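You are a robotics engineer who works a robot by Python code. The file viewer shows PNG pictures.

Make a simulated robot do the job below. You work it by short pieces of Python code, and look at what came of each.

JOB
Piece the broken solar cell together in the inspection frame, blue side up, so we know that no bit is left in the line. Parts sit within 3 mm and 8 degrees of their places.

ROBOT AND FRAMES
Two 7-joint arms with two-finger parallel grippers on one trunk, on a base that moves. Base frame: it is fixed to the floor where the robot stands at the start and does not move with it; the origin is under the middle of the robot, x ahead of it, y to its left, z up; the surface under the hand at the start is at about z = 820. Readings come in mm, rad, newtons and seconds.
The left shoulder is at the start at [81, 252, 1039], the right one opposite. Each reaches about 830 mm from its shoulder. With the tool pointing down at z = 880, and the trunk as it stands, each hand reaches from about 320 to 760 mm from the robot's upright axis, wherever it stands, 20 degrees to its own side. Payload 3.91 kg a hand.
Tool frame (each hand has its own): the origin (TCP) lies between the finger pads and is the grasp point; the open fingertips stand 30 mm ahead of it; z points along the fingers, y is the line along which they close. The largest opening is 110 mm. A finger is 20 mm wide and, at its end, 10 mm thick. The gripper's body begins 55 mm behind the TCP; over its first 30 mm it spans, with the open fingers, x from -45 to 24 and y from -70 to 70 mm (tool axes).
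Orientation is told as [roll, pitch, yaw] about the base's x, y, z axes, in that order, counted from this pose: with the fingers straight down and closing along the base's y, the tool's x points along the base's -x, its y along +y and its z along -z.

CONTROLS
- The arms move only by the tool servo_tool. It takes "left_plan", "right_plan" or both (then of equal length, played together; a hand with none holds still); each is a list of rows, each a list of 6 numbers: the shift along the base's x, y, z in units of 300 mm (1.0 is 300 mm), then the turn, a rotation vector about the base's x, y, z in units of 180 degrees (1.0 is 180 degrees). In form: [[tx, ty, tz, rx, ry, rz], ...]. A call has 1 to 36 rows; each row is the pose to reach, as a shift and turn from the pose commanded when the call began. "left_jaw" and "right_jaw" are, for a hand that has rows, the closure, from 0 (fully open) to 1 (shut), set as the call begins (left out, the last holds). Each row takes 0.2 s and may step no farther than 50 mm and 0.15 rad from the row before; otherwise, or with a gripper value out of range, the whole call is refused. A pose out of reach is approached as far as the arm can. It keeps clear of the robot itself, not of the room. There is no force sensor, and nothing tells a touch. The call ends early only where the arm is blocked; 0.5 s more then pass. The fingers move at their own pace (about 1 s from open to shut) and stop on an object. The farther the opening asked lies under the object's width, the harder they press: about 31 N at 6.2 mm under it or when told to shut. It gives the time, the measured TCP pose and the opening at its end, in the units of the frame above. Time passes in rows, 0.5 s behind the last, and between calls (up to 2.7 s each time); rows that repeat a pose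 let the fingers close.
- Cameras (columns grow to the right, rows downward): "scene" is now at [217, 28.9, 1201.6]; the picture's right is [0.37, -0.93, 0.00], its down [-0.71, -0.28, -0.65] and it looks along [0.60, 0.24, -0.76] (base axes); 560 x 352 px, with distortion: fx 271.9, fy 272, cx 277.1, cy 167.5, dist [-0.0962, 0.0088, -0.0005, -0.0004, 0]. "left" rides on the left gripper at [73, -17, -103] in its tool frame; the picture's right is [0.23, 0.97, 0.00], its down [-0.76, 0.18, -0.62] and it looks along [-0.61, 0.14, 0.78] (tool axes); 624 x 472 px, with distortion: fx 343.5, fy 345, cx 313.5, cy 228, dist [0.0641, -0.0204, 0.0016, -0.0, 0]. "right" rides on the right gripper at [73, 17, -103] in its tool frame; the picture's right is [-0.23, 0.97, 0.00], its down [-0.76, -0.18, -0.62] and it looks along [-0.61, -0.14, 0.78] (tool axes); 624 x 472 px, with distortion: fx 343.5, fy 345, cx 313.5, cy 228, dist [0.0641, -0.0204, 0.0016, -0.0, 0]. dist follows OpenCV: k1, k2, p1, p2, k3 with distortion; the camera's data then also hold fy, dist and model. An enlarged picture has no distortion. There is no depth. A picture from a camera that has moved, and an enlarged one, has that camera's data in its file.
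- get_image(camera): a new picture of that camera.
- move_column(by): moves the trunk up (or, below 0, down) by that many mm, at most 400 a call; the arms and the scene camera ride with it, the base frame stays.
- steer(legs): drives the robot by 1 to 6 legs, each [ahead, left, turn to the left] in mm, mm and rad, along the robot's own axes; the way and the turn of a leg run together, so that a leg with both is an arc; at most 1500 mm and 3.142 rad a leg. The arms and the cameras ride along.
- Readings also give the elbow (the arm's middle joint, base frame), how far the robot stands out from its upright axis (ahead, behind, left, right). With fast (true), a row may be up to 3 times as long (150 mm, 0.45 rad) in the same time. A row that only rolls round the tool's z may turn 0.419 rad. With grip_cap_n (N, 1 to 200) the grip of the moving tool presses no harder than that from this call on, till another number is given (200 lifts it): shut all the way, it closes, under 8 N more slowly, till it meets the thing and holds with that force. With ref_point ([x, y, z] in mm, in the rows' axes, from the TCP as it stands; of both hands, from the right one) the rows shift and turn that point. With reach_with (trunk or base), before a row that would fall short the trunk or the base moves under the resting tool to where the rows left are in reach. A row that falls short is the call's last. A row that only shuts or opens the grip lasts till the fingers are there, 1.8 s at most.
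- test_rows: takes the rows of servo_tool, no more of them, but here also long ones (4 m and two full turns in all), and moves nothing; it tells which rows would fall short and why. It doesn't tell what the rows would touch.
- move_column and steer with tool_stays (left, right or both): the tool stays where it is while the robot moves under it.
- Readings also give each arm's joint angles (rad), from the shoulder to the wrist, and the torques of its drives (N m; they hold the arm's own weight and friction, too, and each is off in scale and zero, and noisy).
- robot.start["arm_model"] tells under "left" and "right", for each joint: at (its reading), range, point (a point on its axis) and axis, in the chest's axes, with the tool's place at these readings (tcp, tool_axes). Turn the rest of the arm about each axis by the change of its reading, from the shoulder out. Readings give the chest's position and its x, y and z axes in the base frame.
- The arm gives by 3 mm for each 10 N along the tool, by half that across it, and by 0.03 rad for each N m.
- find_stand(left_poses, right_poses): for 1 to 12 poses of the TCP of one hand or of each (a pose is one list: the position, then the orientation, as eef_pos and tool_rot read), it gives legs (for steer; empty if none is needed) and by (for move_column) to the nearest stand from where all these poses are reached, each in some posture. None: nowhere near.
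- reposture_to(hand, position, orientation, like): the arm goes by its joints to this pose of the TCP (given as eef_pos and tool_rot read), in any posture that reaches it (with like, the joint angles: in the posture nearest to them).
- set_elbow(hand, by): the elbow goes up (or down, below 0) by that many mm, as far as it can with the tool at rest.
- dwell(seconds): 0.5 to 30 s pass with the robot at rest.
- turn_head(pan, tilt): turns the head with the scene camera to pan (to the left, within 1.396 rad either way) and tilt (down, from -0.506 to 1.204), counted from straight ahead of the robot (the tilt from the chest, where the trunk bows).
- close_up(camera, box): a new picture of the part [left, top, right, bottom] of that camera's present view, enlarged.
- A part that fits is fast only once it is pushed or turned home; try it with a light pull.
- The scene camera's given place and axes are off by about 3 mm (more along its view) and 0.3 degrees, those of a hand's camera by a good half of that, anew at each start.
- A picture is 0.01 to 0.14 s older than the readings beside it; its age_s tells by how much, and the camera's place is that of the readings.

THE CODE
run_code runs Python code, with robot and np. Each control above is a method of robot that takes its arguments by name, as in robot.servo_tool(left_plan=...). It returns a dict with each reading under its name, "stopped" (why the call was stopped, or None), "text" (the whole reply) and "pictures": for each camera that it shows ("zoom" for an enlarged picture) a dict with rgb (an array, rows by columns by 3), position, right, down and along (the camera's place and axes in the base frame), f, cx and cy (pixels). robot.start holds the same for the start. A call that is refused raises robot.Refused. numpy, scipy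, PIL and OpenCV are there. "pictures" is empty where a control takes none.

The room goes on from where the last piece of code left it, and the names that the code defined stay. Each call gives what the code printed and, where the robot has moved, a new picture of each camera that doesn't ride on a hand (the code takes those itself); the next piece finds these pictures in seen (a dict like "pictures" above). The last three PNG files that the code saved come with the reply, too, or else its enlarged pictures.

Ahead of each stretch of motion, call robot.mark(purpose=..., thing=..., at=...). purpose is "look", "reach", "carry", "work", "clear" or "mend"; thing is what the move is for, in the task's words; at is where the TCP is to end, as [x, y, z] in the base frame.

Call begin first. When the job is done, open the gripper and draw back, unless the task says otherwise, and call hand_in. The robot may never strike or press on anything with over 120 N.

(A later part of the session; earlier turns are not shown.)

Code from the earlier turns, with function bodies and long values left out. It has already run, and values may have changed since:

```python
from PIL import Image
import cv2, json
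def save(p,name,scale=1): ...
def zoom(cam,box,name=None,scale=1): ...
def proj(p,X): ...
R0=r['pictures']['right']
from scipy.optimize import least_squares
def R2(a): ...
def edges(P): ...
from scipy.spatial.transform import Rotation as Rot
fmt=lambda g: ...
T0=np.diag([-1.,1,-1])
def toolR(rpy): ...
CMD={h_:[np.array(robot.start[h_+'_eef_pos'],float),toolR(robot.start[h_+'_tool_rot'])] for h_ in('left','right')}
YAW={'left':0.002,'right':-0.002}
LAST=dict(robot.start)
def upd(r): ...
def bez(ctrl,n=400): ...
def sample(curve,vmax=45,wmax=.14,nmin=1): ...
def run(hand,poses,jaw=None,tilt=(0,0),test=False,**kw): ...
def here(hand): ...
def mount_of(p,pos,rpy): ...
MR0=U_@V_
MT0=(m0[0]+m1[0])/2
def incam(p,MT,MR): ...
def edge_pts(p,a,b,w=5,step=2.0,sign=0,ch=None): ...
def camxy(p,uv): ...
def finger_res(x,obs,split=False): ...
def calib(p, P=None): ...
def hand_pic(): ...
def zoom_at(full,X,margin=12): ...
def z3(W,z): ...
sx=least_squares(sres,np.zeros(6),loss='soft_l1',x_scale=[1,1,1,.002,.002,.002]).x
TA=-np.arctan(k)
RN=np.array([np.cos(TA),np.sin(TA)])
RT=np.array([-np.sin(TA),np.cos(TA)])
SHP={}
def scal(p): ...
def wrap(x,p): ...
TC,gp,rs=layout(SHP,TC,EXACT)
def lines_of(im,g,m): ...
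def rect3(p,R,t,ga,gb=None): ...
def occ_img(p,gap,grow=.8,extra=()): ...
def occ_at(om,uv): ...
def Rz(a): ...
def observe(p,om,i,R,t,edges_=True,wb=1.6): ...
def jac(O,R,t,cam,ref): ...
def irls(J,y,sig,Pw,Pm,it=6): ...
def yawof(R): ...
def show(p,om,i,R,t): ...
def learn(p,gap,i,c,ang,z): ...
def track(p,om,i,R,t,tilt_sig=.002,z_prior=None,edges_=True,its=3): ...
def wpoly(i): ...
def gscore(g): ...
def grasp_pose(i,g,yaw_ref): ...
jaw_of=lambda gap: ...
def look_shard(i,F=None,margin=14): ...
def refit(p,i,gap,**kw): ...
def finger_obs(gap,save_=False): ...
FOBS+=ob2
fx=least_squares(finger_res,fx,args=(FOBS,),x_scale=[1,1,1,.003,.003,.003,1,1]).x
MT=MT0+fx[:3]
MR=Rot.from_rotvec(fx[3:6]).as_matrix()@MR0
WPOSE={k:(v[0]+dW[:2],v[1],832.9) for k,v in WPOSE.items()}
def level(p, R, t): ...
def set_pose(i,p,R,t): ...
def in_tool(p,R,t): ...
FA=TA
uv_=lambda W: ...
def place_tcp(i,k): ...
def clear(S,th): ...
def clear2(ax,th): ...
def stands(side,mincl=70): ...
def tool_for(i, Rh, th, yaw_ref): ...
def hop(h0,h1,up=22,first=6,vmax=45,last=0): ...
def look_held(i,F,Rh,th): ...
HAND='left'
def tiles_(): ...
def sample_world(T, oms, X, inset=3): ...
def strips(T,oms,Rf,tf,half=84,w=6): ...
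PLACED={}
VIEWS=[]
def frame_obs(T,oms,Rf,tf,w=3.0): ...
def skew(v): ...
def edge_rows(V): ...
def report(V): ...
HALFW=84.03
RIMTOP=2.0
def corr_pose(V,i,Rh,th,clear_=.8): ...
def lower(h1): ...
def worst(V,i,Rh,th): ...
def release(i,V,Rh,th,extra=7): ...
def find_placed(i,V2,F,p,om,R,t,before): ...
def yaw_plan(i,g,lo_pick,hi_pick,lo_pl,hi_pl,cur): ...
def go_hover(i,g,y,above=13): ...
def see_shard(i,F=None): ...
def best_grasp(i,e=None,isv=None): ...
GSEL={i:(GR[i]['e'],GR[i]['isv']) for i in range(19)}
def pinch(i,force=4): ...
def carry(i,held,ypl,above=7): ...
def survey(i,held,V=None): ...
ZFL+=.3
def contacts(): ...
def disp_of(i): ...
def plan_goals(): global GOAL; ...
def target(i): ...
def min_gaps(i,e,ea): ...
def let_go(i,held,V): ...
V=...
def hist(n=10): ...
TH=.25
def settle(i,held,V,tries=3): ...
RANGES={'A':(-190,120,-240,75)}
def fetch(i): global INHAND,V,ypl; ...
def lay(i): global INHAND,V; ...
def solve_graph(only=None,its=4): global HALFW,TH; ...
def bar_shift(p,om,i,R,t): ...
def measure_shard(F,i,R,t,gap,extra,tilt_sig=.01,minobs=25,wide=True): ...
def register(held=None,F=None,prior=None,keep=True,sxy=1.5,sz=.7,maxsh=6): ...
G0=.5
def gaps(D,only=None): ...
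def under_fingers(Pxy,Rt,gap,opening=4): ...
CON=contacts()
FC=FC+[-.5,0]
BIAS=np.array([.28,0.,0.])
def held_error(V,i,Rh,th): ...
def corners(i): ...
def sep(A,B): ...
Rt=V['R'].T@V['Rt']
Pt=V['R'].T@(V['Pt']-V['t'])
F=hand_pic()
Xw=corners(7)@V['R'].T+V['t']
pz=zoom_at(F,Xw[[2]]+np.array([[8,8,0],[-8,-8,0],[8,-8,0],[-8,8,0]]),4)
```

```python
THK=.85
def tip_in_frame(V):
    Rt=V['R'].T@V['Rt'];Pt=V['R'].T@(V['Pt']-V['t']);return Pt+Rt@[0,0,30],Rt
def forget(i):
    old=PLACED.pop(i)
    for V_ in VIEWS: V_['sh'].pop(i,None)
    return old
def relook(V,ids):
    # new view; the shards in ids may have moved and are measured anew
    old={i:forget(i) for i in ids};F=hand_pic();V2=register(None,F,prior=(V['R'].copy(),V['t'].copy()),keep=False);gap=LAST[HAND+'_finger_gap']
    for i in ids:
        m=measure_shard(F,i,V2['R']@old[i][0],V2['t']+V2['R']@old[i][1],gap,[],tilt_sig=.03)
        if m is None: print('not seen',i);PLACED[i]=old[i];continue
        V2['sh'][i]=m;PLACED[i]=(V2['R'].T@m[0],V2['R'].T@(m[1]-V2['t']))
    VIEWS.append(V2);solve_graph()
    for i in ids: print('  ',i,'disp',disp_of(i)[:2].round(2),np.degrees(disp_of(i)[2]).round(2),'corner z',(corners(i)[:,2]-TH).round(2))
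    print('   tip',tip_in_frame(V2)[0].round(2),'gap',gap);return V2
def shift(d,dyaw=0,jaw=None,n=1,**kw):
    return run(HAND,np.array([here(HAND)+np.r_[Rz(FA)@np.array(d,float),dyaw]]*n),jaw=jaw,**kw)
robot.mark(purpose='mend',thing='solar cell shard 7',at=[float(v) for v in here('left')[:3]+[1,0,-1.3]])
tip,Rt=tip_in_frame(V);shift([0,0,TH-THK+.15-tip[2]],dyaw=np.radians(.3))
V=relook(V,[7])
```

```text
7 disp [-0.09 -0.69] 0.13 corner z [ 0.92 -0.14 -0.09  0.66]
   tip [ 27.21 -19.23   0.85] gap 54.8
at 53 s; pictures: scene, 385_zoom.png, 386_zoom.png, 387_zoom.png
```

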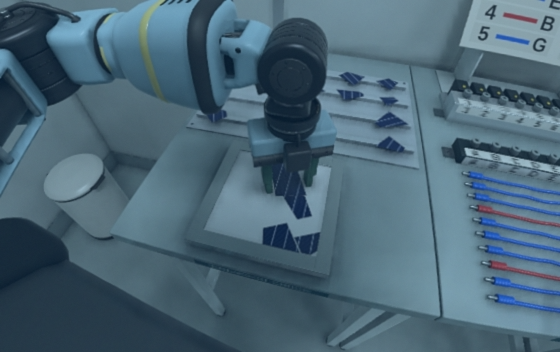

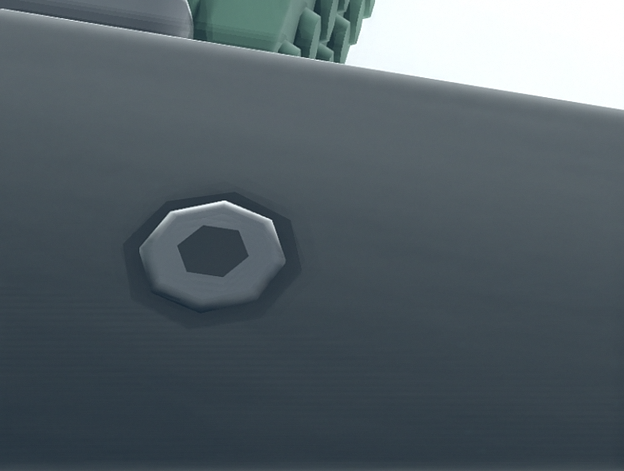

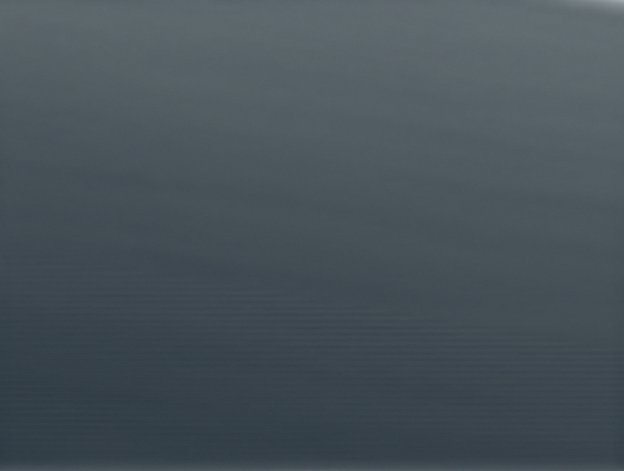

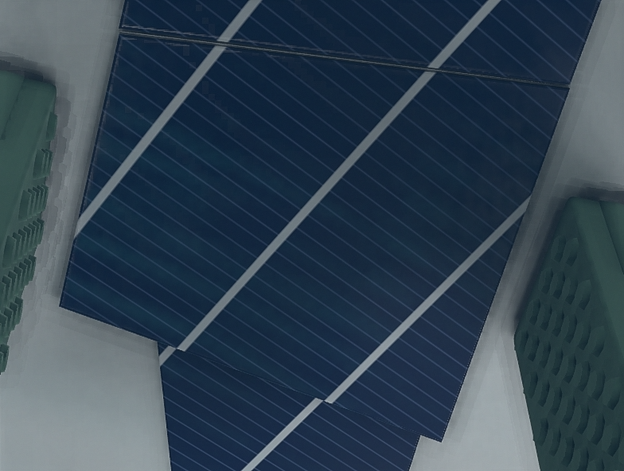

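```python
for V_ in VIEWS:
    tip,Rt=tip_in_frame(V_);cm=Rz(-FA)@(V_['Pt']-np.r_[FC,ZFL+30])
    print('cmd',cm.round(2),'tip',tip.round(2),'d',(tip-cm).round(2),Rot.from_matrix(Rt@T0).as_euler('xyz',degrees=True).round(2).tolist())
print(LAST['left_eef_pos'],here('left').round(1),LAST['left_joint torques'],LAST['left_joint angles'])
Sn=seen['scene'];tipw=V['t']+V['R']@tip_in_frame(V)[0];fp=tipw+V['Rt']@[0,27,0];u=proj(Sn,fp)[0];print(u)
save(zoom('scene',[int(u[0]-22),int(u[1]-22),int(u[0]+50),int(u[1]+23)]),'z1.png',2)
```

```text
cmd [-61.27 -32.61   9.7 ] tip [-61.66 -32.48  10.01] d [-0.39  0.13  0.31] [-0.01, -0.1, -89.75]
cmd [-62.49 -32.9    3.17] tip [-63.13 -32.92   3.62] d [-0.64 -0.03  0.44] [-0.15, -0.2, -90.33]
cmd [-62.23 -32.77   2.85] tip [-63.15 -32.95   3.48] d [-0.92 -0.18  0.63] [-0.12, -0.21, -89.89]
cmd [-62.23 -32.77   2.85] tip [-63.5  -33.24   3.23] d [-1.27 -0.47  0.38] [-0.28, -0.22, -89.83]
cmd [-67.2  -65.58   9.  ] tip [-67.03 -66.44   8.91] d [ 0.17 -0.86 -0.09] [0.1, -0.51, -179.83]
cmd [-68.03 -65.36   2.97] tip [-67.19 -66.55   3.39] d [ 0.83 -1.19  0.42] [0.04, -0.06, -179.78]
cmd [-68.03 -65.36   2.97] tip [-67.29 -67.08   3.38] d [ 0.73 -1.72  0.41] [0.15, 0.07, -179.81]
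cmd [58.48  8.97  9.  ] tip [58.75  9.27  9.37] d [0.27 0.3  0.37] [-0.24, -0.32, -89.93]
cmd [57.67  8.08  3.56] tip [57.55  8.06  3.61] d [-0.11 -0.02  0.05] [-0.33, -0.29, -89.79]
cmd [58.49  8.91  3.1 ] tip [57.81  8.48  3.58] d [-0.68 -0.43  0.47] [-0.17, -0.39, -89.95]
cmd [58.49  8.91  3.1 ] tip [58.27  8.61  3.34] d [-0.22 -0.29  0.24] [0.05, -0.37, -89.95]
cmd [-11.91 -41.51   9.  ] tip [-12.93 -42.29   8.81] d [-1.03 -0.77 -0.19] [-0.27, -0.03, -74.08]
cmd [-10.91 -40.92   1.05] tip [-11.56 -41.7    1.32] d [-0.65 -0.78  0.27] [-0.24, -0.02, -74.58]
cmd [-10.91 -40.92   1.05] tip [-11.4  -41.3    1.07] d [-0.49 -0.38  0.02] [-0.22, -0.04, -74.59]
cmd [ 27.57 -19.32   9.  ] tip [ 28.17 -20.36   8.8 ] d [ 0.6  -1.05 -0.2 ] [-0.04, -0.37, -153.95]
cmd [ 26.72 -18.5    1.01] tip [ 26.61 -19.16   0.93] d [-0.12 -0.66 -0.08] [0.01, -0.41, -153.93]
cmd [ 27.32 -18.79   0.91] tip [ 27.   -19.14   0.87] d [-0.32 -0.35 -0.04] [-0.02, -0.42, -153.91]
cmd [ 27.32 -18.79   0.91] tip [ 27.   -19.23   0.88] d [-0.32 -0.43 -0.04] [-0.03, -0.42, -154.41]
cmd [ 27.32 -18.79  -0.44] tip [ 27.21 -19.23   0.85] d [-0.11 -0.44  1.28] [0.01, -0.29, -153.97]
[474.6, 110.2, 865.1] [474.2 110.8 864.7  -2.6] [17.9, -0.3, 5.4, -0.45, 0.05, 0.09, 0.06] [2.248, 0.562, -1.627, 1.913, 1.642, -1.536, -1.206]
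[304.67979332 184.68567724]
at 53 s; pictures: z1.png
```

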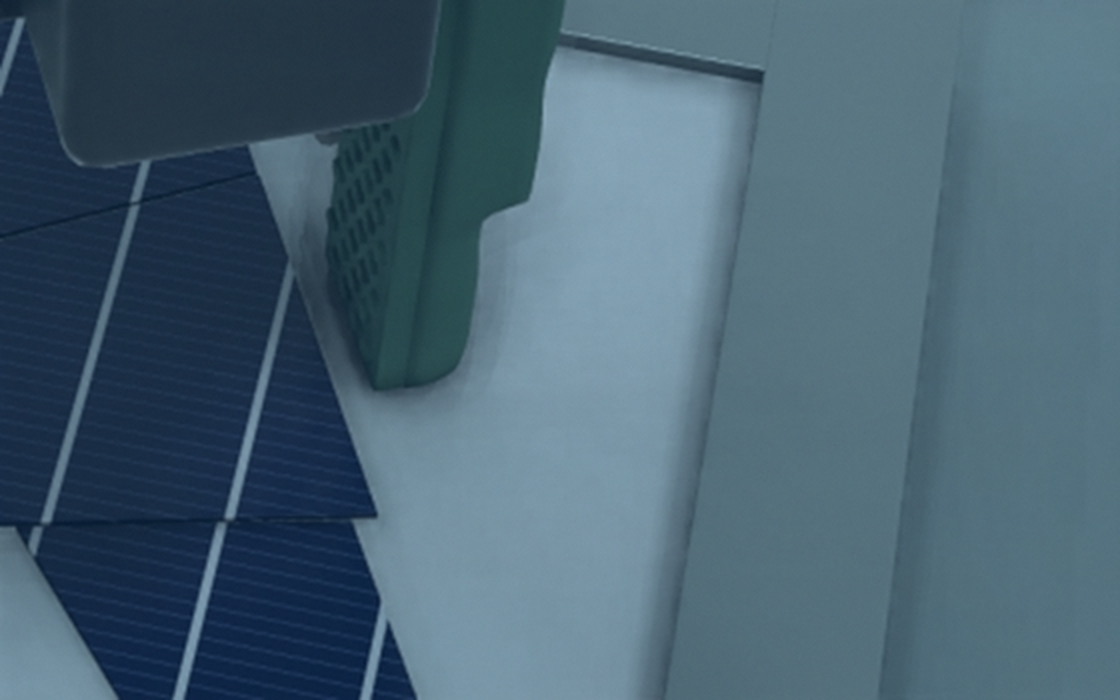

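```python
TIPX=1.42;THK=.8;DEPTH=1.6;BIAS=np.zeros(3)
def corr_pose(V,i,Rh,th,clear_=.7):
    e,ea,Pt,Rt,ts=held_error(V,i,Rh,th);tip=Pt+Rt@[0,0,30]
    new=ts[:2]-e+R2(-ea)@(tip[:2]-ts[:2]);gap=LAST[HAND+'_finger_gap']
    top=under_fingers(new,Rz(-ea)@Rt,gap)
    low=min((Pt+Rt@[x,y,30+TIPX])[2] for x in(-10,10) for y in(-gap/2-5,gap/2+5))+.15
    d=np.r_[new-tip[:2],top+clear_-low];h0=here(HAND)
    return h0+np.r_[Rz(yawof(V['R']))@d,-ea],dict(e=e.round(2).tolist(),ea=round(float(np.degrees(ea)),2),clear=round(float(low-top),2),top=round(float(top),2),drop=round(float(ts[2]-TH),2))
def under_fingers(Pxy,Rt,gap,opening=4):
    top=TH-THK;yw=Rt[:2,:2]
    for s in(-1,1):
        q=np.array([(-10.7,s*(gap/2-.3)),(10.7,s*(gap/2-.3)),(10.7,s*(gap/2+opening+11)),(-10.7,s*(gap/2+opening+11))])@yw.T+Pxy
        if np.abs(q).max()>HALFW-.3: top=max(top,RIMTOP)
        for j,(Rs,ts) in PLACED.items():
            X=z3(SHP[j],0)@Rs.T+ts;a,I=cv2.intersectConvexConvex(q.astype(np.float32),X[:,:2].astype(np.float32))
            if a>0.01:
                I=I.reshape(-1,2);N=Rs[:,2];top=max(top,(ts[2]-((I-ts[:2])@N[:2])/N[2]).max())
    return top
shift([0,0,1.3],jaw=1.0,n=2,grip_cap_n=4)
V=relook(V,[7]);save(V['_T'][2],'l.png',2)
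```

```text
7 disp [ 1.95 -2.83] -0.47 corner z [ 0.94 -0.09  0.45  1.21]
   tip [ 27.27 -19.2    0.86] gap 47.5
at 54 s; pictures: scene, l.png
```

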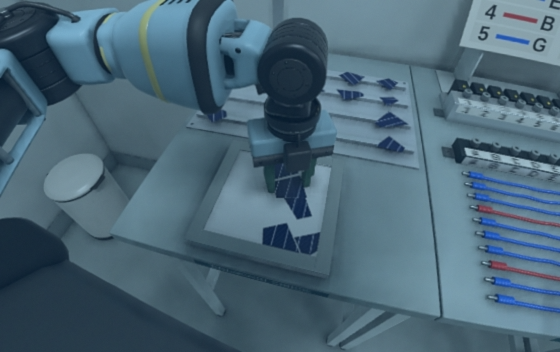

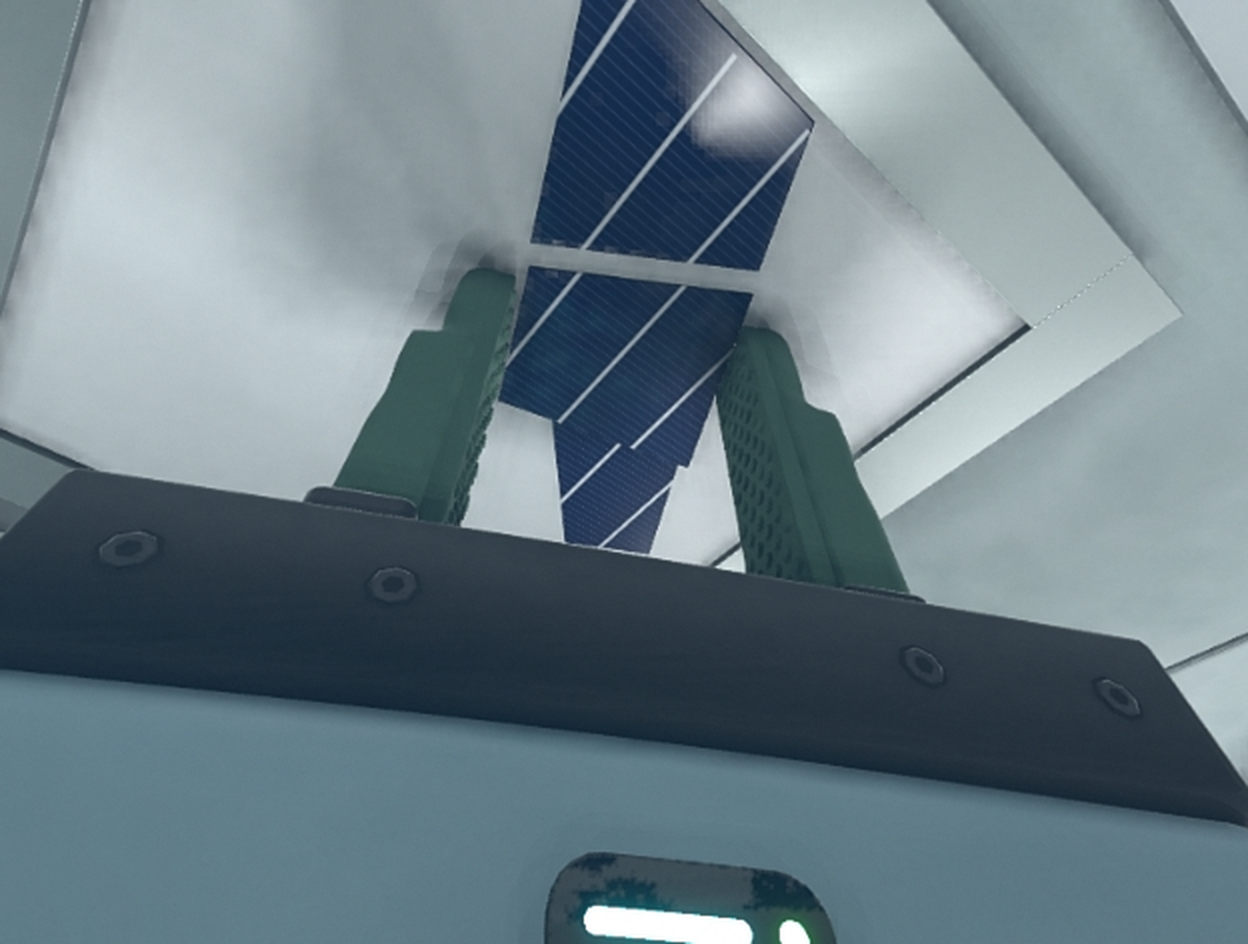

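```python
F=hand_pic();gap=LAST['left_finger_gap'];old=forget(7);res=[]
for da in(-7.8,-5.85,-3.9,-1.95,0):
    m=measure_shard(F,7,V['R']@old[0],V['t']+V['R']@(old[1]+[da,0,0]),gap,[],tilt_sig=.03,wide=False)
    if m is None: print(da,None);continue
    p=zoom_at(F,z3(SHP[7],0)@m[0].T+m[1],25);om=occ_img(p,gap);O,im,occ=observe(p,om,7,m[0],m[1],True)
    ts=V['R'].T@(m[1]-V['t']);q=np.percentile(np.abs(O[O[:,6]==1,4]),[70,90])
    print(da,(ts[:2]-TC[7]).round(2),q.round(3),(O[:,6]==2).sum(),np.median(np.abs(O[O[:,6]==2,4])).round(2));res.append((q[1],m,p,om))
q,m,p,om=min(res,key=lambda x:x[0]);Image.fromarray(show(p,om,7,m[0],m[1])).save('m.png');save(p,'z1.png',2)
Rh,th=in_tool(p,m[0],m[1]);print((z3(SHP[7],0)@Rh.T+th).round(2));print(report(V))
```

```text
-7.8 [-5.86 -2.75] [0.018 0.161] 16 0.72
-5.85 [-3.87 -2.78] [0.008 0.013] 62 0.1
-3.9 [-1.88 -2.79] [0.038 0.146] 12 0.73
-1.95 None
0 [ 1.96 -2.82] [0.007 0.163] 4 0.31
[[-31.04  24.14  29.64]
 [ 16.48  24.47  30.53]
 [ 12.24 -22.17  30.01]
 [-21.57 -24.68  29.35]]
frame [-0.    0.01  1.28] yaw -0.14 sd [0.03 0.04 0.07] edges {0: (10, -0.01), 1: (6, 0.07), 3: (4, 0.03)} shards {3: [0.0, 0.0, -0.01], 5: [-0.04, -0.04, -0.05]}
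at 54 s; pictures: m.png, z1.png
```

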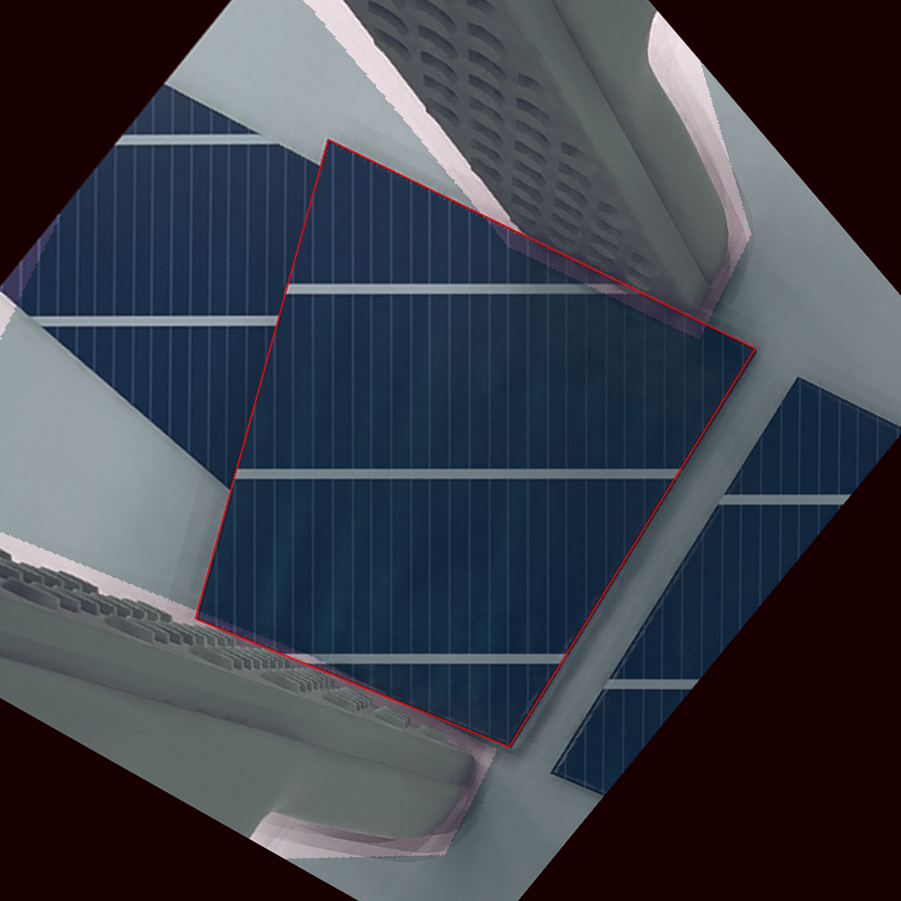

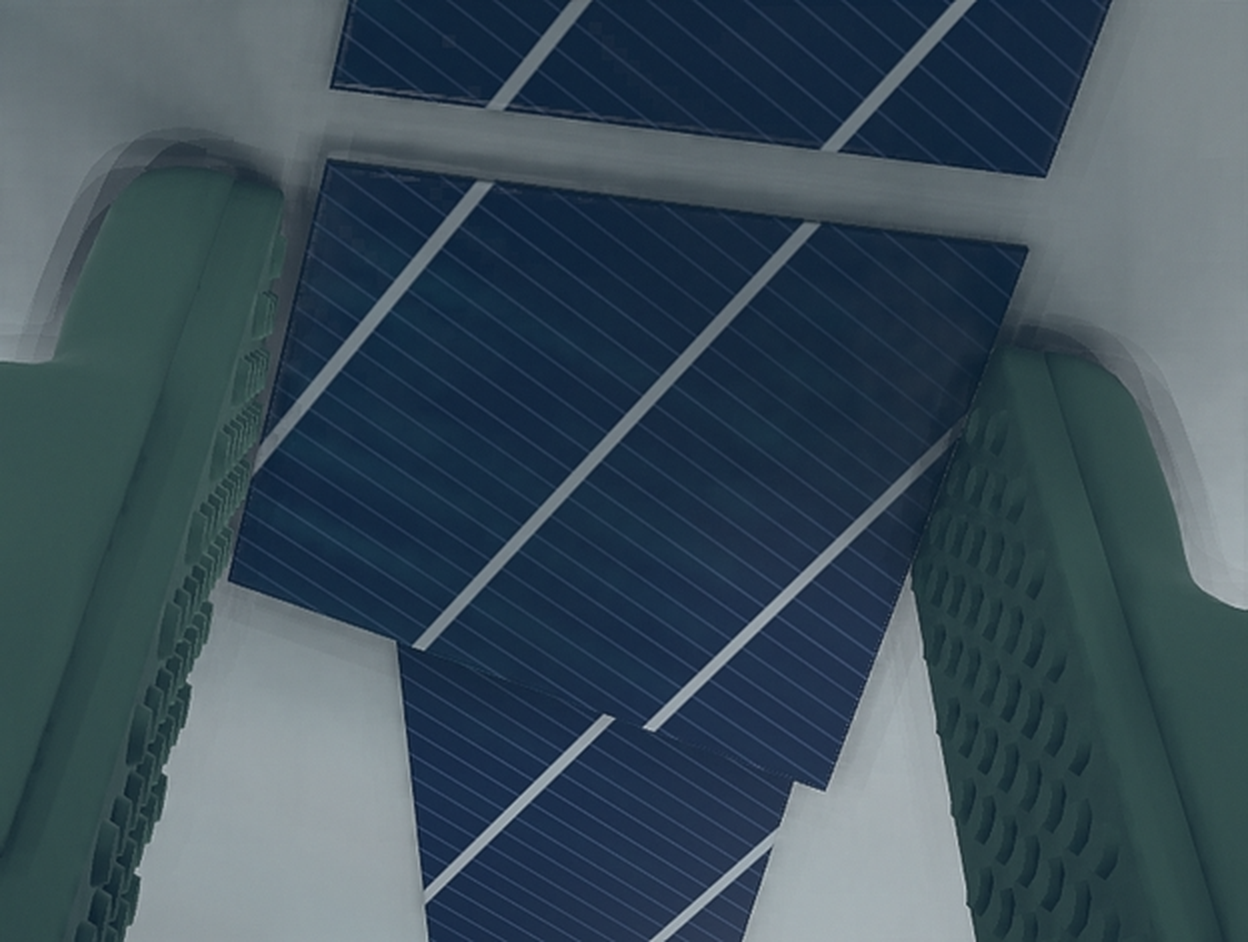

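```python
import inspect
def measure_shard(F,i,R,t,gap,extra,tilt_sig=.01,minobs=25,wide=True):
    X=z3(SHP[i],0)@R.T+t;uv=proj(F,X)
    if uv[:,0].max()<25 or uv[:,0].min()>599 or uv[:,1].max()<25 or uv[:,1].min()>300 or ((X-F['position'])@F['along']).min()<20: return None
    uvc=np.clip(uv,[0,0],[623,320])
    if np.ptp(uvc[:,0])<25 or np.ptp(uvc[:,1])<20 or (uvc[:,1]-(232+uvc[:,0]*.15)).min()>0: return None
    p=calib(zoom(HAND,[int(max(0,uvc[:,0].min()-10)),int(max(0,uvc[:,1].min()-10)),int(min(623,uvc[:,0].max()+10)),int(uvc[:,1].max()+10)]));om=occ_img(p,gap,extra=extra)
    db=bar_shift(p,om,i,R,t)
    if db is None: return None
    R0_,t0_=R,t+R[:,1]*db;best=None
    for da in {0:(0,),1:(0,-.9,.9,-1.8,1.8),2:(0,-.9,.9,-1.8,1.8,-2.7,2.7,-3.6,3.6,-4.5,4.5)}[int(wide)]:
        R,t=R0_,t0_+R0_[:,0]*da;good=True
        for it in range(4):
            O,im,occ=observe(p,om,i,R,t,False)
            if (O[:,6]==1).sum()<minobs or (O[:,6]==0).sum()<4: good=False;break
            J=jac(O,R,t,p['position'],t);tl=np.cross(R[:,2],[0,0,1.])
            x,r_,C=irls(J,O[:,4],O[:,5]*(3 if it==0 else .8),np.array([.2,.2,.5,1/tilt_sig,1/tilt_sig,10]),np.array([0,0,0,tl[0],tl[1],0]));t=t+x[:3];R=Rot.from_rotvec(x[3:]).as_matrix()@R
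        if not good: continue
        e=np.abs(O[:,4]-J@x);ef=e[O[:,6]==1];q=np.percentile(ef,70)+.3*np.mean((ef>.1)&(ef<.22))
        if np.median(e[O[:,6]==0])<.03 and (best is None or q<best[0]): best=(q,R,t,C)
        if best and best[0]<.02: break
    if best is None or best[0]>.045: return None
    q,R,t,C=best;C=C+np.diag([.02,.02,.04,.0005,.0005,.0003])**2
    return R,t,np.linalg.cholesky(np.linalg.inv(C)).T
PLACED[7]=(V['R'].T@m[0],V['R'].T@(m[1]-V['t']));d=disp_of(7);goal=np.array([.55,-.45,0]);mv=goal-d
tip,Rt=tip_in_frame(V);ts=PLACED[7][1]
dt=ts[:2]+mv[:2]+R2(mv[2])@(tip[:2]-ts[:2])-tip[:2];print(d.round(3),dt.round(2))
h0=here('left');h1=h0+np.r_[R2(FA)@dt,.35,mv[2]]
robot.mark(purpose='mend',thing='solar cell shard 7',at=[float(v) for v in h1[:3]])
run('left',np.array([h0+(h1-h0)*[.2,.2,1,.2],h0+(h1-h0)*[.7,.7,1,.7],h1]))
PLACED[7]=(Rz(mv[2])@PLACED[7][0],ts+[*mv[:2],0])
def relook(V,ids,wide=2):
    old={i:forget(i) for i in ids};F=hand_pic();V2=register(None,F,prior=(V['R'].copy(),V['t'].copy()),keep=False);gap=LAST[HAND+'_finger_gap']
    for i in ids:
        m=measure_shard(F,i,V2['R']@old[i][0],V2['t']+V2['R']@old[i][1],gap,[],tilt_sig=.03,wide=wide)
        if m is None: print('not seen',i);PLACED[i]=old[i];continue
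        V2['sh'][i]=m;PLACED[i]=(V2['R'].T@m[0],V2['R'].T@(m[1]-V2['t']))
    VIEWS.append(V2);solve_graph()
    for i in ids: print('  ',i,'disp',disp_of(i)[:2].round(2),np.degrees(disp_of(i)[2]).round(2),'corner z',(corners(i)[:,2]-TH).round(2))
    print('   tip',tip_in_frame(V2)[0].round(2),'gap',gap,report(V2));return V2
V=relook(V,[7,3]);print(sep(corners(7),corners(5)),sep(corners(7),corners(3)))
save(zoom_at(V['_T'][2],corners(7)@V['R'].T+V['t'],30),'z1.png',1.5)
```

```text
[-3.869 -2.777 -0.008] [4.38 2.37]
   7 disp [ 0.68 -0.42] 1.09 corner z [1.13 0.06 0.62 1.41]
   3 disp [ 0.48 -0.24] 0.57 corner z [-0.   -0.    0.01  0.  ]
   tip [ 32.25 -16.82   0.8 ] gap 47.0 frame [-0.65 -0.08  0.44] yaw -0.14 sd [0.06 0.05 0.08] edges {0: (11, -0.01), 1: (8, 0.0), 3: (3, 0.0)} shards {5: [-0.02, -0.02, -0.03], 7: [0.0, 0.0, 0.0], 3: [0.0, 0.0, 0.01]}
0.4480599903780608 0.14780573154586052
at 55 s; pictures: scene, z1.png
```

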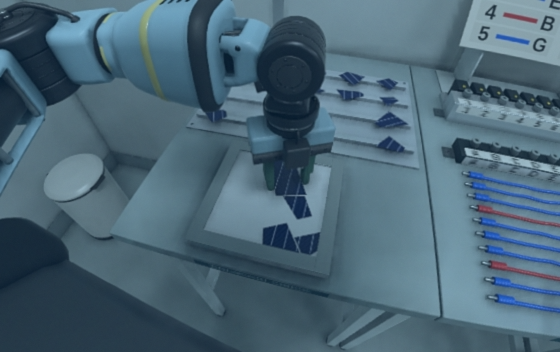

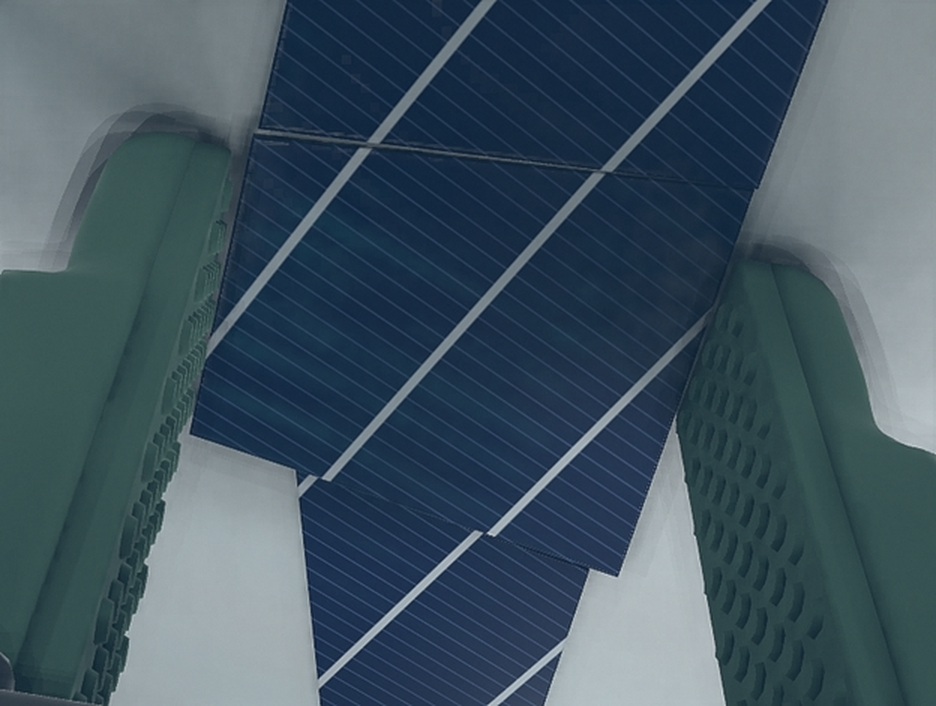

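```python
tip,Rt=tip_in_frame(V);ts=PLACED[7][1];da=np.radians(-.75);dt=ts[:2]+R2(da)@(tip[:2]-ts[:2])-tip[:2]
shift([*dt,.35],dyaw=da)
V=relook(V,[7,3]);s5,s3=sep(corners(7),corners(5)),sep(corners(7),corners(3));print(s5,s3)
if s5>.2 and s3>0:
    robot.mark(purpose='clear',thing='solar cell shard 7',at=[float(v) for v in here('left')[:3]])
    shift([0,0,0],jaw=jaw_of(54));V=relook(V,[7,3]);print(sep(corners(7),corners(5)),sep(corners(7),corners(3)))
save(zoom_at(V['_T'][2],corners(7)@V['R'].T+V['t'],30),'z1.png',1.5)
```

```text
7 disp [ 0.5  -0.24] 0.23 corner z [1.63 0.56 1.14 1.93]
   3 disp [ 0.47 -0.23] 0.58 corner z [-0.    0.    0.01  0.  ]
   tip [ 32.15 -16.72   1.31] gap 47.0 frame [ 0.2  -0.23 -0.22] yaw 0.03 sd [0.06 0.05 0.08] edges {0: (11, -0.01), 1: (9, -0.0), 3: (3, -0.01)} shards {5: [-0.02, -0.02, -0.03], 7: [0.0, 0.0, 0.0], 3: [0.0, 0.0, 0.01]}
0.5066766509458637 0.20250500913311903
   7 disp [ 0.48 -0.24] 0.27 corner z [-0.02 -0.04 -0.02 -0.01]
   3 disp [ 0.48 -0.21] 0.6 corner z [0.02 0.02 0.02 0.01]
   tip [ 32.18 -16.68   1.53] gap 54.5 frame [-0.03 -0.03 -0.2 ] yaw 0.01 sd [0.05 0.05 0.08] edges {0: (11, -0.0), 1: (9, -0.0), 3: (3, 0.01)} shards {5: [-0.01, -0.01, -0.01], 7: [-0.01, -0.01, -0.03], 3: [0.0, 0.01, 0.04]}
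0.47838448402589473 0.24973475385024552
at 56 s; pictures: scene, z1.png
```

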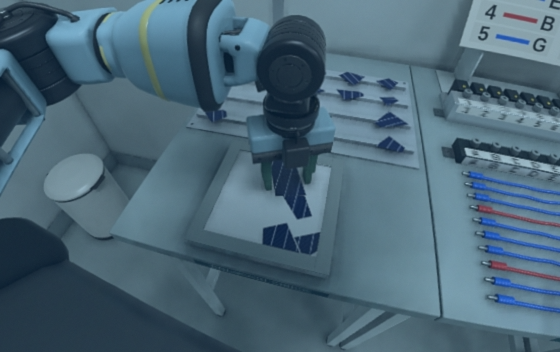

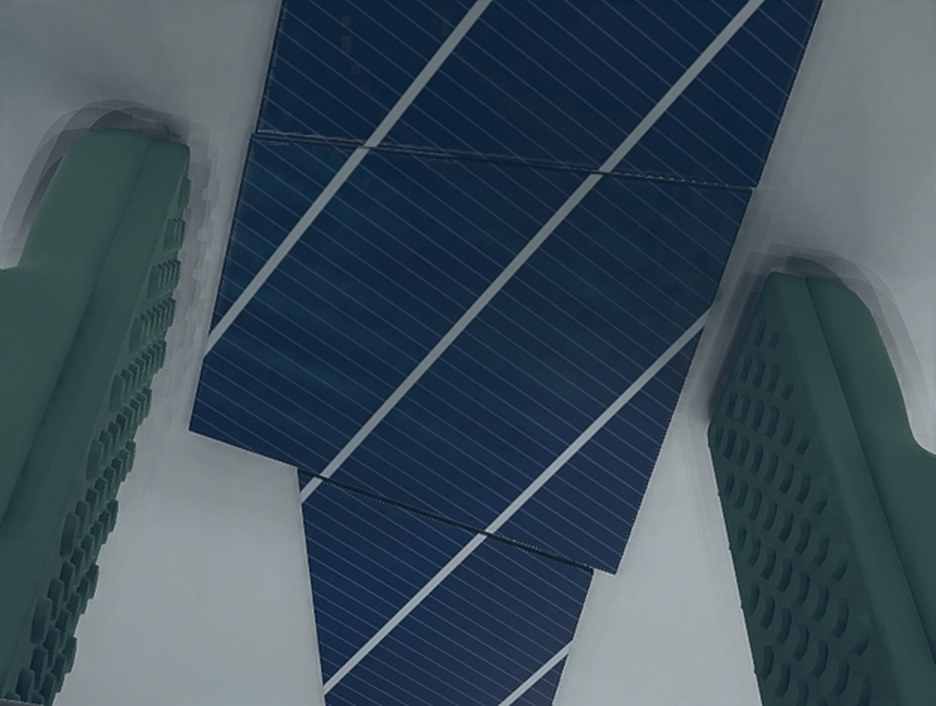

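```python
plan_goals()
Sn=seen['scene'];tipw=V['t']+V['R']@tip_in_frame(V)[0];u=proj(Sn,tipw+V['Rt']@[0,27,0])[0]
ps_=zoom('scene',[int(u[0]-45),int(u[1]-25),int(u[0]+35),int(u[1]+25)]);ps_=dict(ps_)
Rc=np.stack([ps_['right'],ps_['down'],ps_['along']],1);Rc=Rot.from_rotvec(sx[3:6]).as_matrix()@Rc
ps_.update(position=ps_['position']+sx[:3]+[0,0,.8],right=Rc[:,0],down=Rc[:,1],along=Rc[:,2])
im=cv2.resize(np.asarray(ps_['rgb']).astype(np.uint8),None,fx=2.4,fy=2.4,interpolation=cv2.INTER_CUBIC)
up=lambda X:((proj(ps_,X)+.5)*2.4-.5)
for k in(7,5,3): print(k,up(corners(k)@V['R'].T+V['t']).round(1).tolist())
Image.fromarray(np.clip(im*1.4,0,255).astype(np.uint8)).save('m.png')
```

```text
7 [[803.3, 656.9], [674.1, 281.5], [239.2, 391.5], [287.0, 668.8]]
5 [[905.8, 1009.7], [779.2, 663.4], [411.1, 670.2], [651.2, 1065.5]]
3 [[673.8, 276.4], [603.0, 74.1], [169.2, -3.9], [240.5, 389.0]]
at 56 s; pictures: m.png
```

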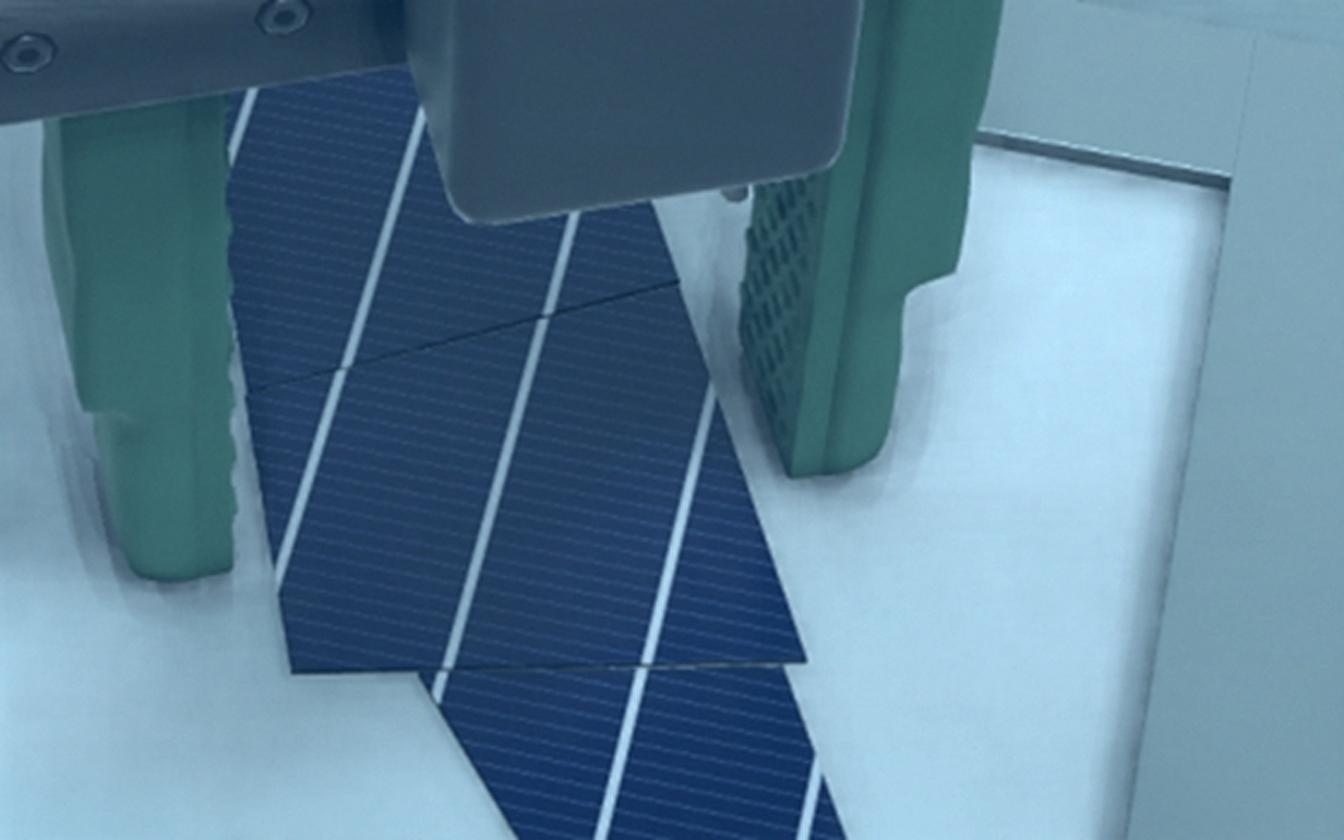

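```python
gap=LAST['left_finger_gap']
for ex in(0,.7,1.42):
    for s in(1,-1):
        P=np.array([-9.65,s*(gap/2+.46),30]);P=MT+(P-MT)*(133.77+ex)/133.77
        print(ex,s,(up(V['Pt']+V['Rt']@P)[0]+[5,2]).round(1))
# right camera
CAL={'left':dict(MT=MT.copy(),MR=MR.copy(),MT0=MT0.copy(),MR0=MR0.copy(),fx=fx.copy(),FOBS=FOBS,TIPX=TIPX)}
a=mount_of(R0,robot.start['right_eef_pos'],robot.start['right_tool_rot']);Rn=robot.get_image(camera='right')['pictures']['right'];b=mount_of(Rn,LAST['right_eef_pos'],LAST['right_tool_rot'])
print(a[0].round(2),b[0].round(2));print(a[1].round(4));print(b[1].round(4))
U_,_,V_=np.linalg.svd(a[1]+b[1]);CAL['right']=dict(MT0=(a[0]+b[0])/2,MR0=U_@V_);print(LAST['right_finger_gap'])
for s in(-1,1):
    q=incam(Rn,CAL['right']['MT0'],CAL['right']['MR0']);y=s*55;uv=proj(q,[[12,y-4,31],[12,y+4,31],[-12,y-4,31],[-12,y+4,31],[-12,y,12],[12,y+s*10,30]])
    p=zoom('right',[int(uv[:,0].min()-8),int(uv[:,1].min()-8),int(uv[:,0].max()+8),int(uv[:,1].max()+8)]);CAL['right'][s]=p;q=incam(p,CAL['right']['MT0'],CAL['right']['MR0'])
    im=cv2.resize(np.asarray(p['rgb']).astype(np.uint8),None,fx=1.5,fy=1.5,interpolation=cv2.INTER_CUBIC);y=s*55.46
    uv=(proj(q,[[9.65,y+s*4,30],[9.65,y,30],[-9.65,y,30],[-9.65,y,12]])+.5)*1.5-.5;cv2.polylines(im,[uv.astype(np.int32)],False,(255,0,0),1);Image.fromarray(im).save(f'f{s+1}.png')
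```

```text
0 1 [783.8 469. ]
0 -1 [234.6 559.5]
0.7 1 [786.6 476.3]
0.7 -1 [234.9 567.4]
1.42 1 [789.5 483.7]
1.42 -1 [235.2 575.4]
[  73.73   15.05 -102.32] [  74.13   15.45 -104.82]
[[-2.259e-01 -7.621e-01 -6.069e-01]
 [ 9.742e-01 -1.772e-01 -1.400e-01]
 [-9.000e-04 -6.227e-01  7.824e-01]]
[[-0.2261 -0.7613 -0.6078]
 [ 0.9742 -0.1774 -0.14  ]
 [-0.0013 -0.6236  0.7816]]
109.9
at 56 s; pictures: f0.png, f2.png
```

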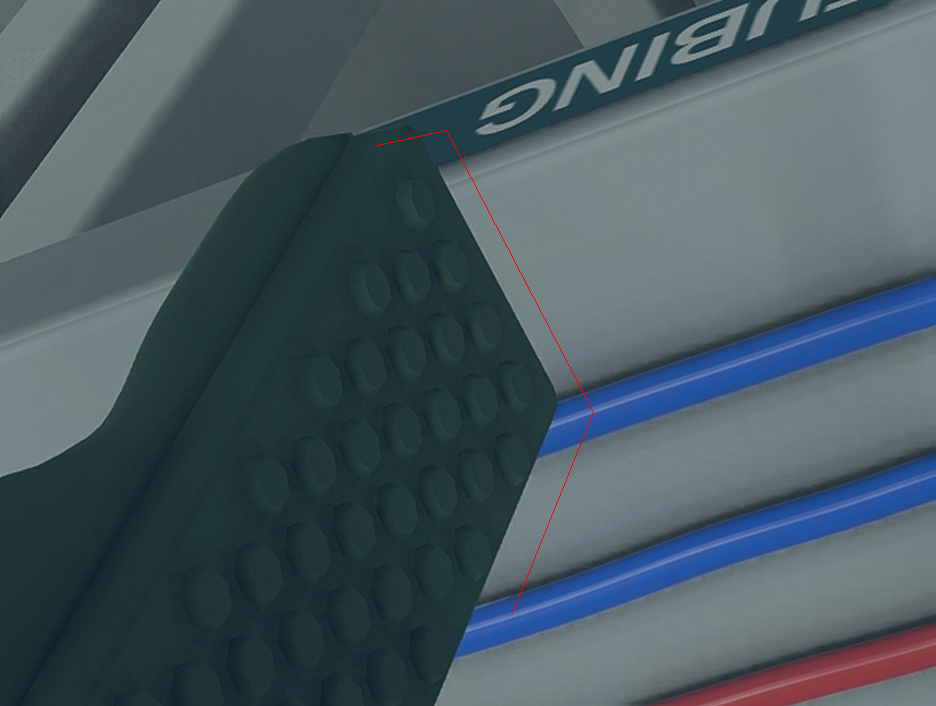

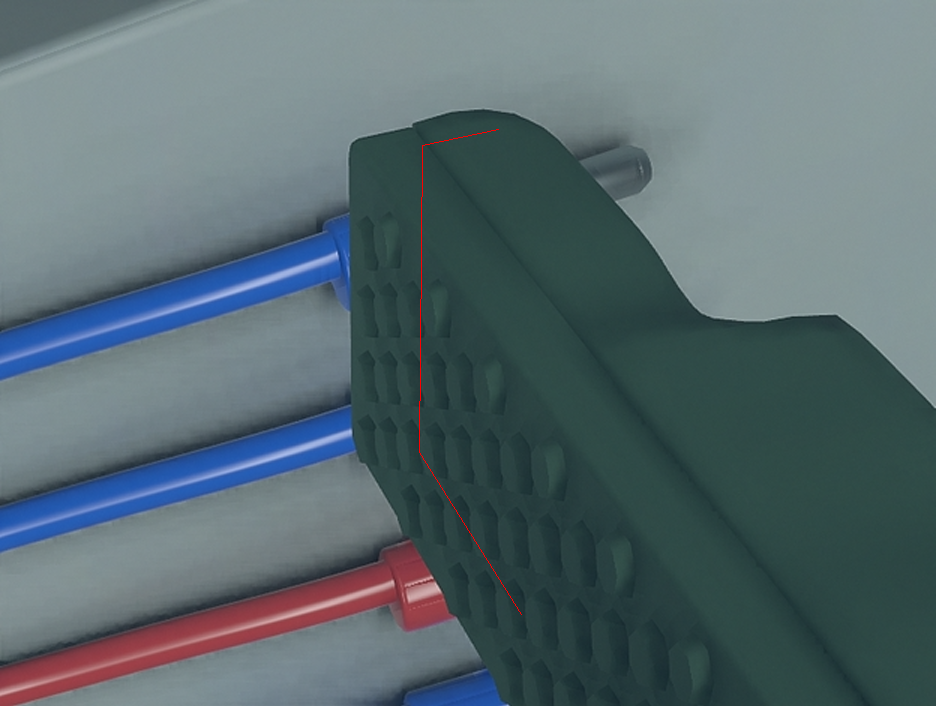

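```python
h15=lambda uv:(np.array(uv)+.5)/1.5-.5
def use(hand):
    global HAND,MT,MR,MT0,MR0,fx
    HAND=hand;c=CAL[hand];MT0,MR0=c['MT0'],c['MR0'];MT,MR,fx=c.get('MT'),c.get('MR'),c.get('fx')
use('right');RO=[]
for s,ls in((-1,[((441,176),(549,383)),((535,462),(445,690)),((360,132),(400,125))]),(1,[((350,158),(351,205)),((372,472),(393,505)),((362,136),(408,127))])):
    for k,(a,b) in enumerate(ls):
        pts,st=edge_pts(CAL['right'][s],h15(a),h15(b),w=4,step=1.5,ch=(lambda im:im[...,2]-im[...,1]) if (s,k)==(-1,2) else None);RO.append((109.95,s,k,camxy(CAL['right'][s],pts)))
fl=CAL['left']['fx']
f6=least_squares(lambda x:np.r_[finger_res(np.r_[x,fl[6:]],RO,True).ravel()/.06,x[:3]/3,x[3:]/.003],np.zeros(6),x_scale=[1,1,1,.003,.003,.003],loss='soft_l1').x
print(f6.round(4),(MT0+f6[:3]).round(2));print(finger_res(np.r_[f6,fl[6:]],RO,True).round(2))
CAL['right'].update(MT=MT0+f6[:3],MR=Rot.from_rotvec(f6[3:]).as_matrix()@MR0,fx=np.r_[f6,fl[6:]])
use('left')
# stand C in table axes
thC=np.radians(50);axC=np.array([80,-160.]);S_C=axC+R2(thC)@[81,-252]
for i in (11,17,13,10,12,18,8):
    g=best_grasp(i);c,an,z=WPOSE[i];pl=uv_(FC+R2(FA)@(TC[i]+R2(-an)@(g['c']-c)));pk=uv_(g['c'])
    print(i,np.linalg.norm(pk-S_C).round(),np.linalg.norm(pl-S_C).round(),(R2(-thC)@(pk-axC)).round(),(R2(-thC)@(pl-axC)).round())
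print(clear2(axC,thC),LAST['robot x, y, heading'])
```

```text
[ 3.1330e-01  3.0132e+00 -3.0197e+00 -1.9000e-03 -1.0000e-04  2.5000e-03] [  74.24   18.26 -106.59]
[[-0.01 -0.  ]
 [ 0.    0.01]
 [-0.01  0.01]
 [-0.02 -0.02]
 [ 0.02  0.02]
 [ 0.01  0.01]]
11 553.0 282.0 [ 615. -398.] [ 345. -153.]
17 558.0 319.0 [ 573. -514.] [ 374. -126.]
13 467.0 293.0 [ 472. -508.] [ 368. -192.]
10 611.0 307.0 [ 686. -340.] [ 386. -218.]
12 505.0 348.0 [ 549. -442.] [ 427. -218.]
18 546.0 348.0 [ 526. -570.] [384. -81.]
8 408.0 372.0 [ 428. -465.] [ 436. -140.]
51.60067093560565 [2.5, -3.0, 0.002]
at 56 s; pictures: none, as the robot has not moved
```

```python
h0=here('left');tg=np.array([400,260,975,np.radians(-100)])
ps=np.vstack([[h0+[0,0,6,0]],sample(bez([h0+[0,0,6,0],h0+[0,0,80,0],tg]))]);print(run('left',ps,test=True))
robot.mark(purpose='clear',thing='solar cell shard 7',at=[float(v) for v in tg[:3]])
run('left',ps)
def walk_to(ax,th):
    x,y,a=LAST['robot x, y, heading'];W=ax[0]*RN+ax[1]*RT;d=R2(-a)@(W-[x,y]);t=TA+th-a
    Vm=np.array([[np.sin(t),-(1-np.cos(t))],[1-np.cos(t),np.sin(t)]])/t if abs(t)>1e-3 else np.eye(2)
    leg=[*np.linalg.solve(Vm,d),t];print('leg',np.round(leg,2),'to',W.round(1),round(TA+th,3))
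    r=upd(robot.steer(legs=[[float(v) for v in leg]]));print(r['text']);after_walk(x,y,a);return r
def after_walk(x,y,a):
    x2,y2,a2=LAST['robot x, y, heading']
    for hd in('left','right'):
        P=CMD[hd][0].copy();P[:2]=R2(a2-a)@(P[:2]-[x,y])+[x2,y2];YAW[hd]+=a2-a;CMD[hd]=[P,toolR([0,0,YAW[hd]])];print(hd,P.round(1),round(YAW[hd],3))
robot.mark(purpose='reach',thing='solar cell shard 11',at=[float(WPOSE[11][0][0]),float(WPOSE[11][0][1]),861.])
r=walk_to(axC,thC)
r=upd(robot.turn_head(pan=-.68,tilt=.95))
```

```text
every row is in reach
leg [  16.76 -181.83    1.01] to [ 100.9 -147.7] 1.008
time: 61.7
left_eef_pos: [91.3, 332.6, 975.2]
left_tool_rot: [0.002, -0.002, -0.736]
left_finger_gap: 54.5
left_joint angles: [2.494, 1.059, -1.527, 2.204, 1.906, -1.738, -0.569]
left_joint torques: [13.63, -2.8, 5.48, -2.34, -0.02, 0.03, -0.02]
left_elbow: [-211.7, 356.1, 1103.6]
right_eef_pos: [561.6, -48.0, 1009.9]
right_tool_rot: [0.0, -0.001, 1.008]
right_finger_gap: 109.9
right_joint angles: [2.459, 1.374, -1.276, 2.33, -1.098, 1.941, -2.084]
right_joint torques: [8.35, -2.88, 8.34, -2.91, -0.44, -0.21, 0.0]
right_elbow: [673.0, -310.0, 1075.8]
trunk travel left (down, up): [-300.0, 214.0]
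robot x, y, heading: [98.2, -144.5, 1.009]
stands out: [460.0, 316.0, 592.0, 642.0]
chest position: [131.9, -91.4, 1050.1]
chest axes: [[0.4441, 0.7048, -0.5532], [-0.846, 0.5332, 0.0002], [0.2951, 0.4679, 0.833]]
head pan, tilt: [0.382, 0.866]
left [ 88.3 332.  975. ] -0.738
right [ 558.1  -47.8 1010. ] 1.007
at 63 s; pictures: scene
```

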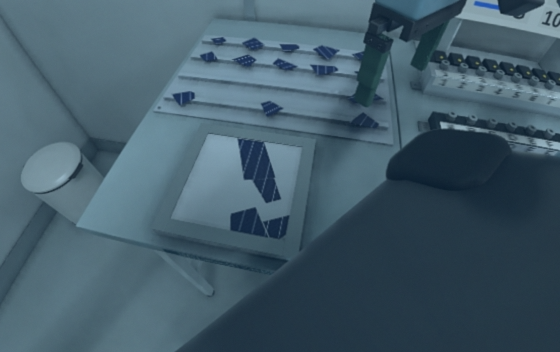

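```python
for hd in('left','right'): CMD[hd][0][:2]=LAST[hd+'_eef_pos'][:2]
Sn=seen['scene'];print(proj(Sn,z3(np.array([WPOSE[k][0] for k in(0,2,4,9,11,14,17)]),832)).round(1).tolist())
def calib(p,P=None):
    Rc=np.stack([p['right'],p['down'],p['along']],1);U_,_,V_=np.linalg.svd(Rc);Rc=U_@V_
    Rt=Rc@MR0.T;P=CMD[HAND][0] if P is None else P
    q=dict(p);Rn=Rt@MR;q.update(position=P+Rt@MT,right=Rn[:,0],down=Rn[:,1],along=Rn[:,2],Rt=Rt,Pt=np.array(P),rawpos=np.array(p['position']))
    return q
def hand_pic(): return calib(robot.get_image(camera=HAND)['pictures'][HAND])
def zoom_at(full,X,margin=12):
    uv=proj(full,X);lo=uv.min(0)-margin;hi=uv.max(0)+margin
    return calib(zoom(HAND,[int(max(0,lo[0])),int(max(0,lo[1])),int(min(623,hi[0])),int(min(471,hi[1]))]))
def level(p,R,t):
    tip=p['Pt']+p['Rt']@[0,0,30];C=Rot.from_rotvec(np.cross(R[:,2],[0,0,1.])).as_matrix()
    tl=Rot.from_matrix(C@p['Rt']@CMD[HAND][1].T).as_rotvec()
    C=Rz(-tl[2])@C;tipc=CMD[HAND][0]+CMD[HAND][1]@[0,0,30]
    return C@R,tipc+C@(t-tip),np.degrees(tl[:2]).round(2)
use('right');STAND='C';RANGES['C']=(-270,45,-210,110);DEPTH=1.9
i=11;g=best_grasp(i);yp,ypl=yaw_plan(i,g,*RANGES[STAND],YAW[HAND]);print(fmt(g),np.degrees([yp,ypl]))
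c,y=grasp_pose(i,g,yp);zg=WPOSE[i][2]-DEPTH+30;h0=here(HAND);h1=np.array([*c,zg+18,y])
ps=sample(bez([h0,[*(h0[:2]*.3+c*.7),915,h0[3]*.3+y*.7],h1+[0,0,25,0],h1]),wmax=.145);t=run(HAND,ps,test=True);print(len(ps),t)
if t.startswith('every'):
    r=run(HAND,ps,jaw=jaw_of(g['w']+9));print(r['right_joint angles'],r['right_eef_pos'],r['right_finger_gap'],g['w']+9)
    F=hand_pic();save(F,'l.png',2)
```

```text
[[185.4, 99.9], [272.0, 110.9], [365.4, 123.9], [210.0, 59.3], [285.0, 67.1], [220.0, 43.1], [326.9, 54.1]]
e=3.0 s=5.0 w=50.3 m=2.9 ang=0.0 cl=5.1 com=1.6 xv=-2.1 beta=35.9 [-46.34595389   6.74001046]
15 every row is in reach
[2.168, 0.871, -1.504, 1.246, -1.59, 1.646, -0.949] [766.7, 158.0, 877.9] 58.5 59.32247739376221
at 67 s; pictures: scene, l.png
```

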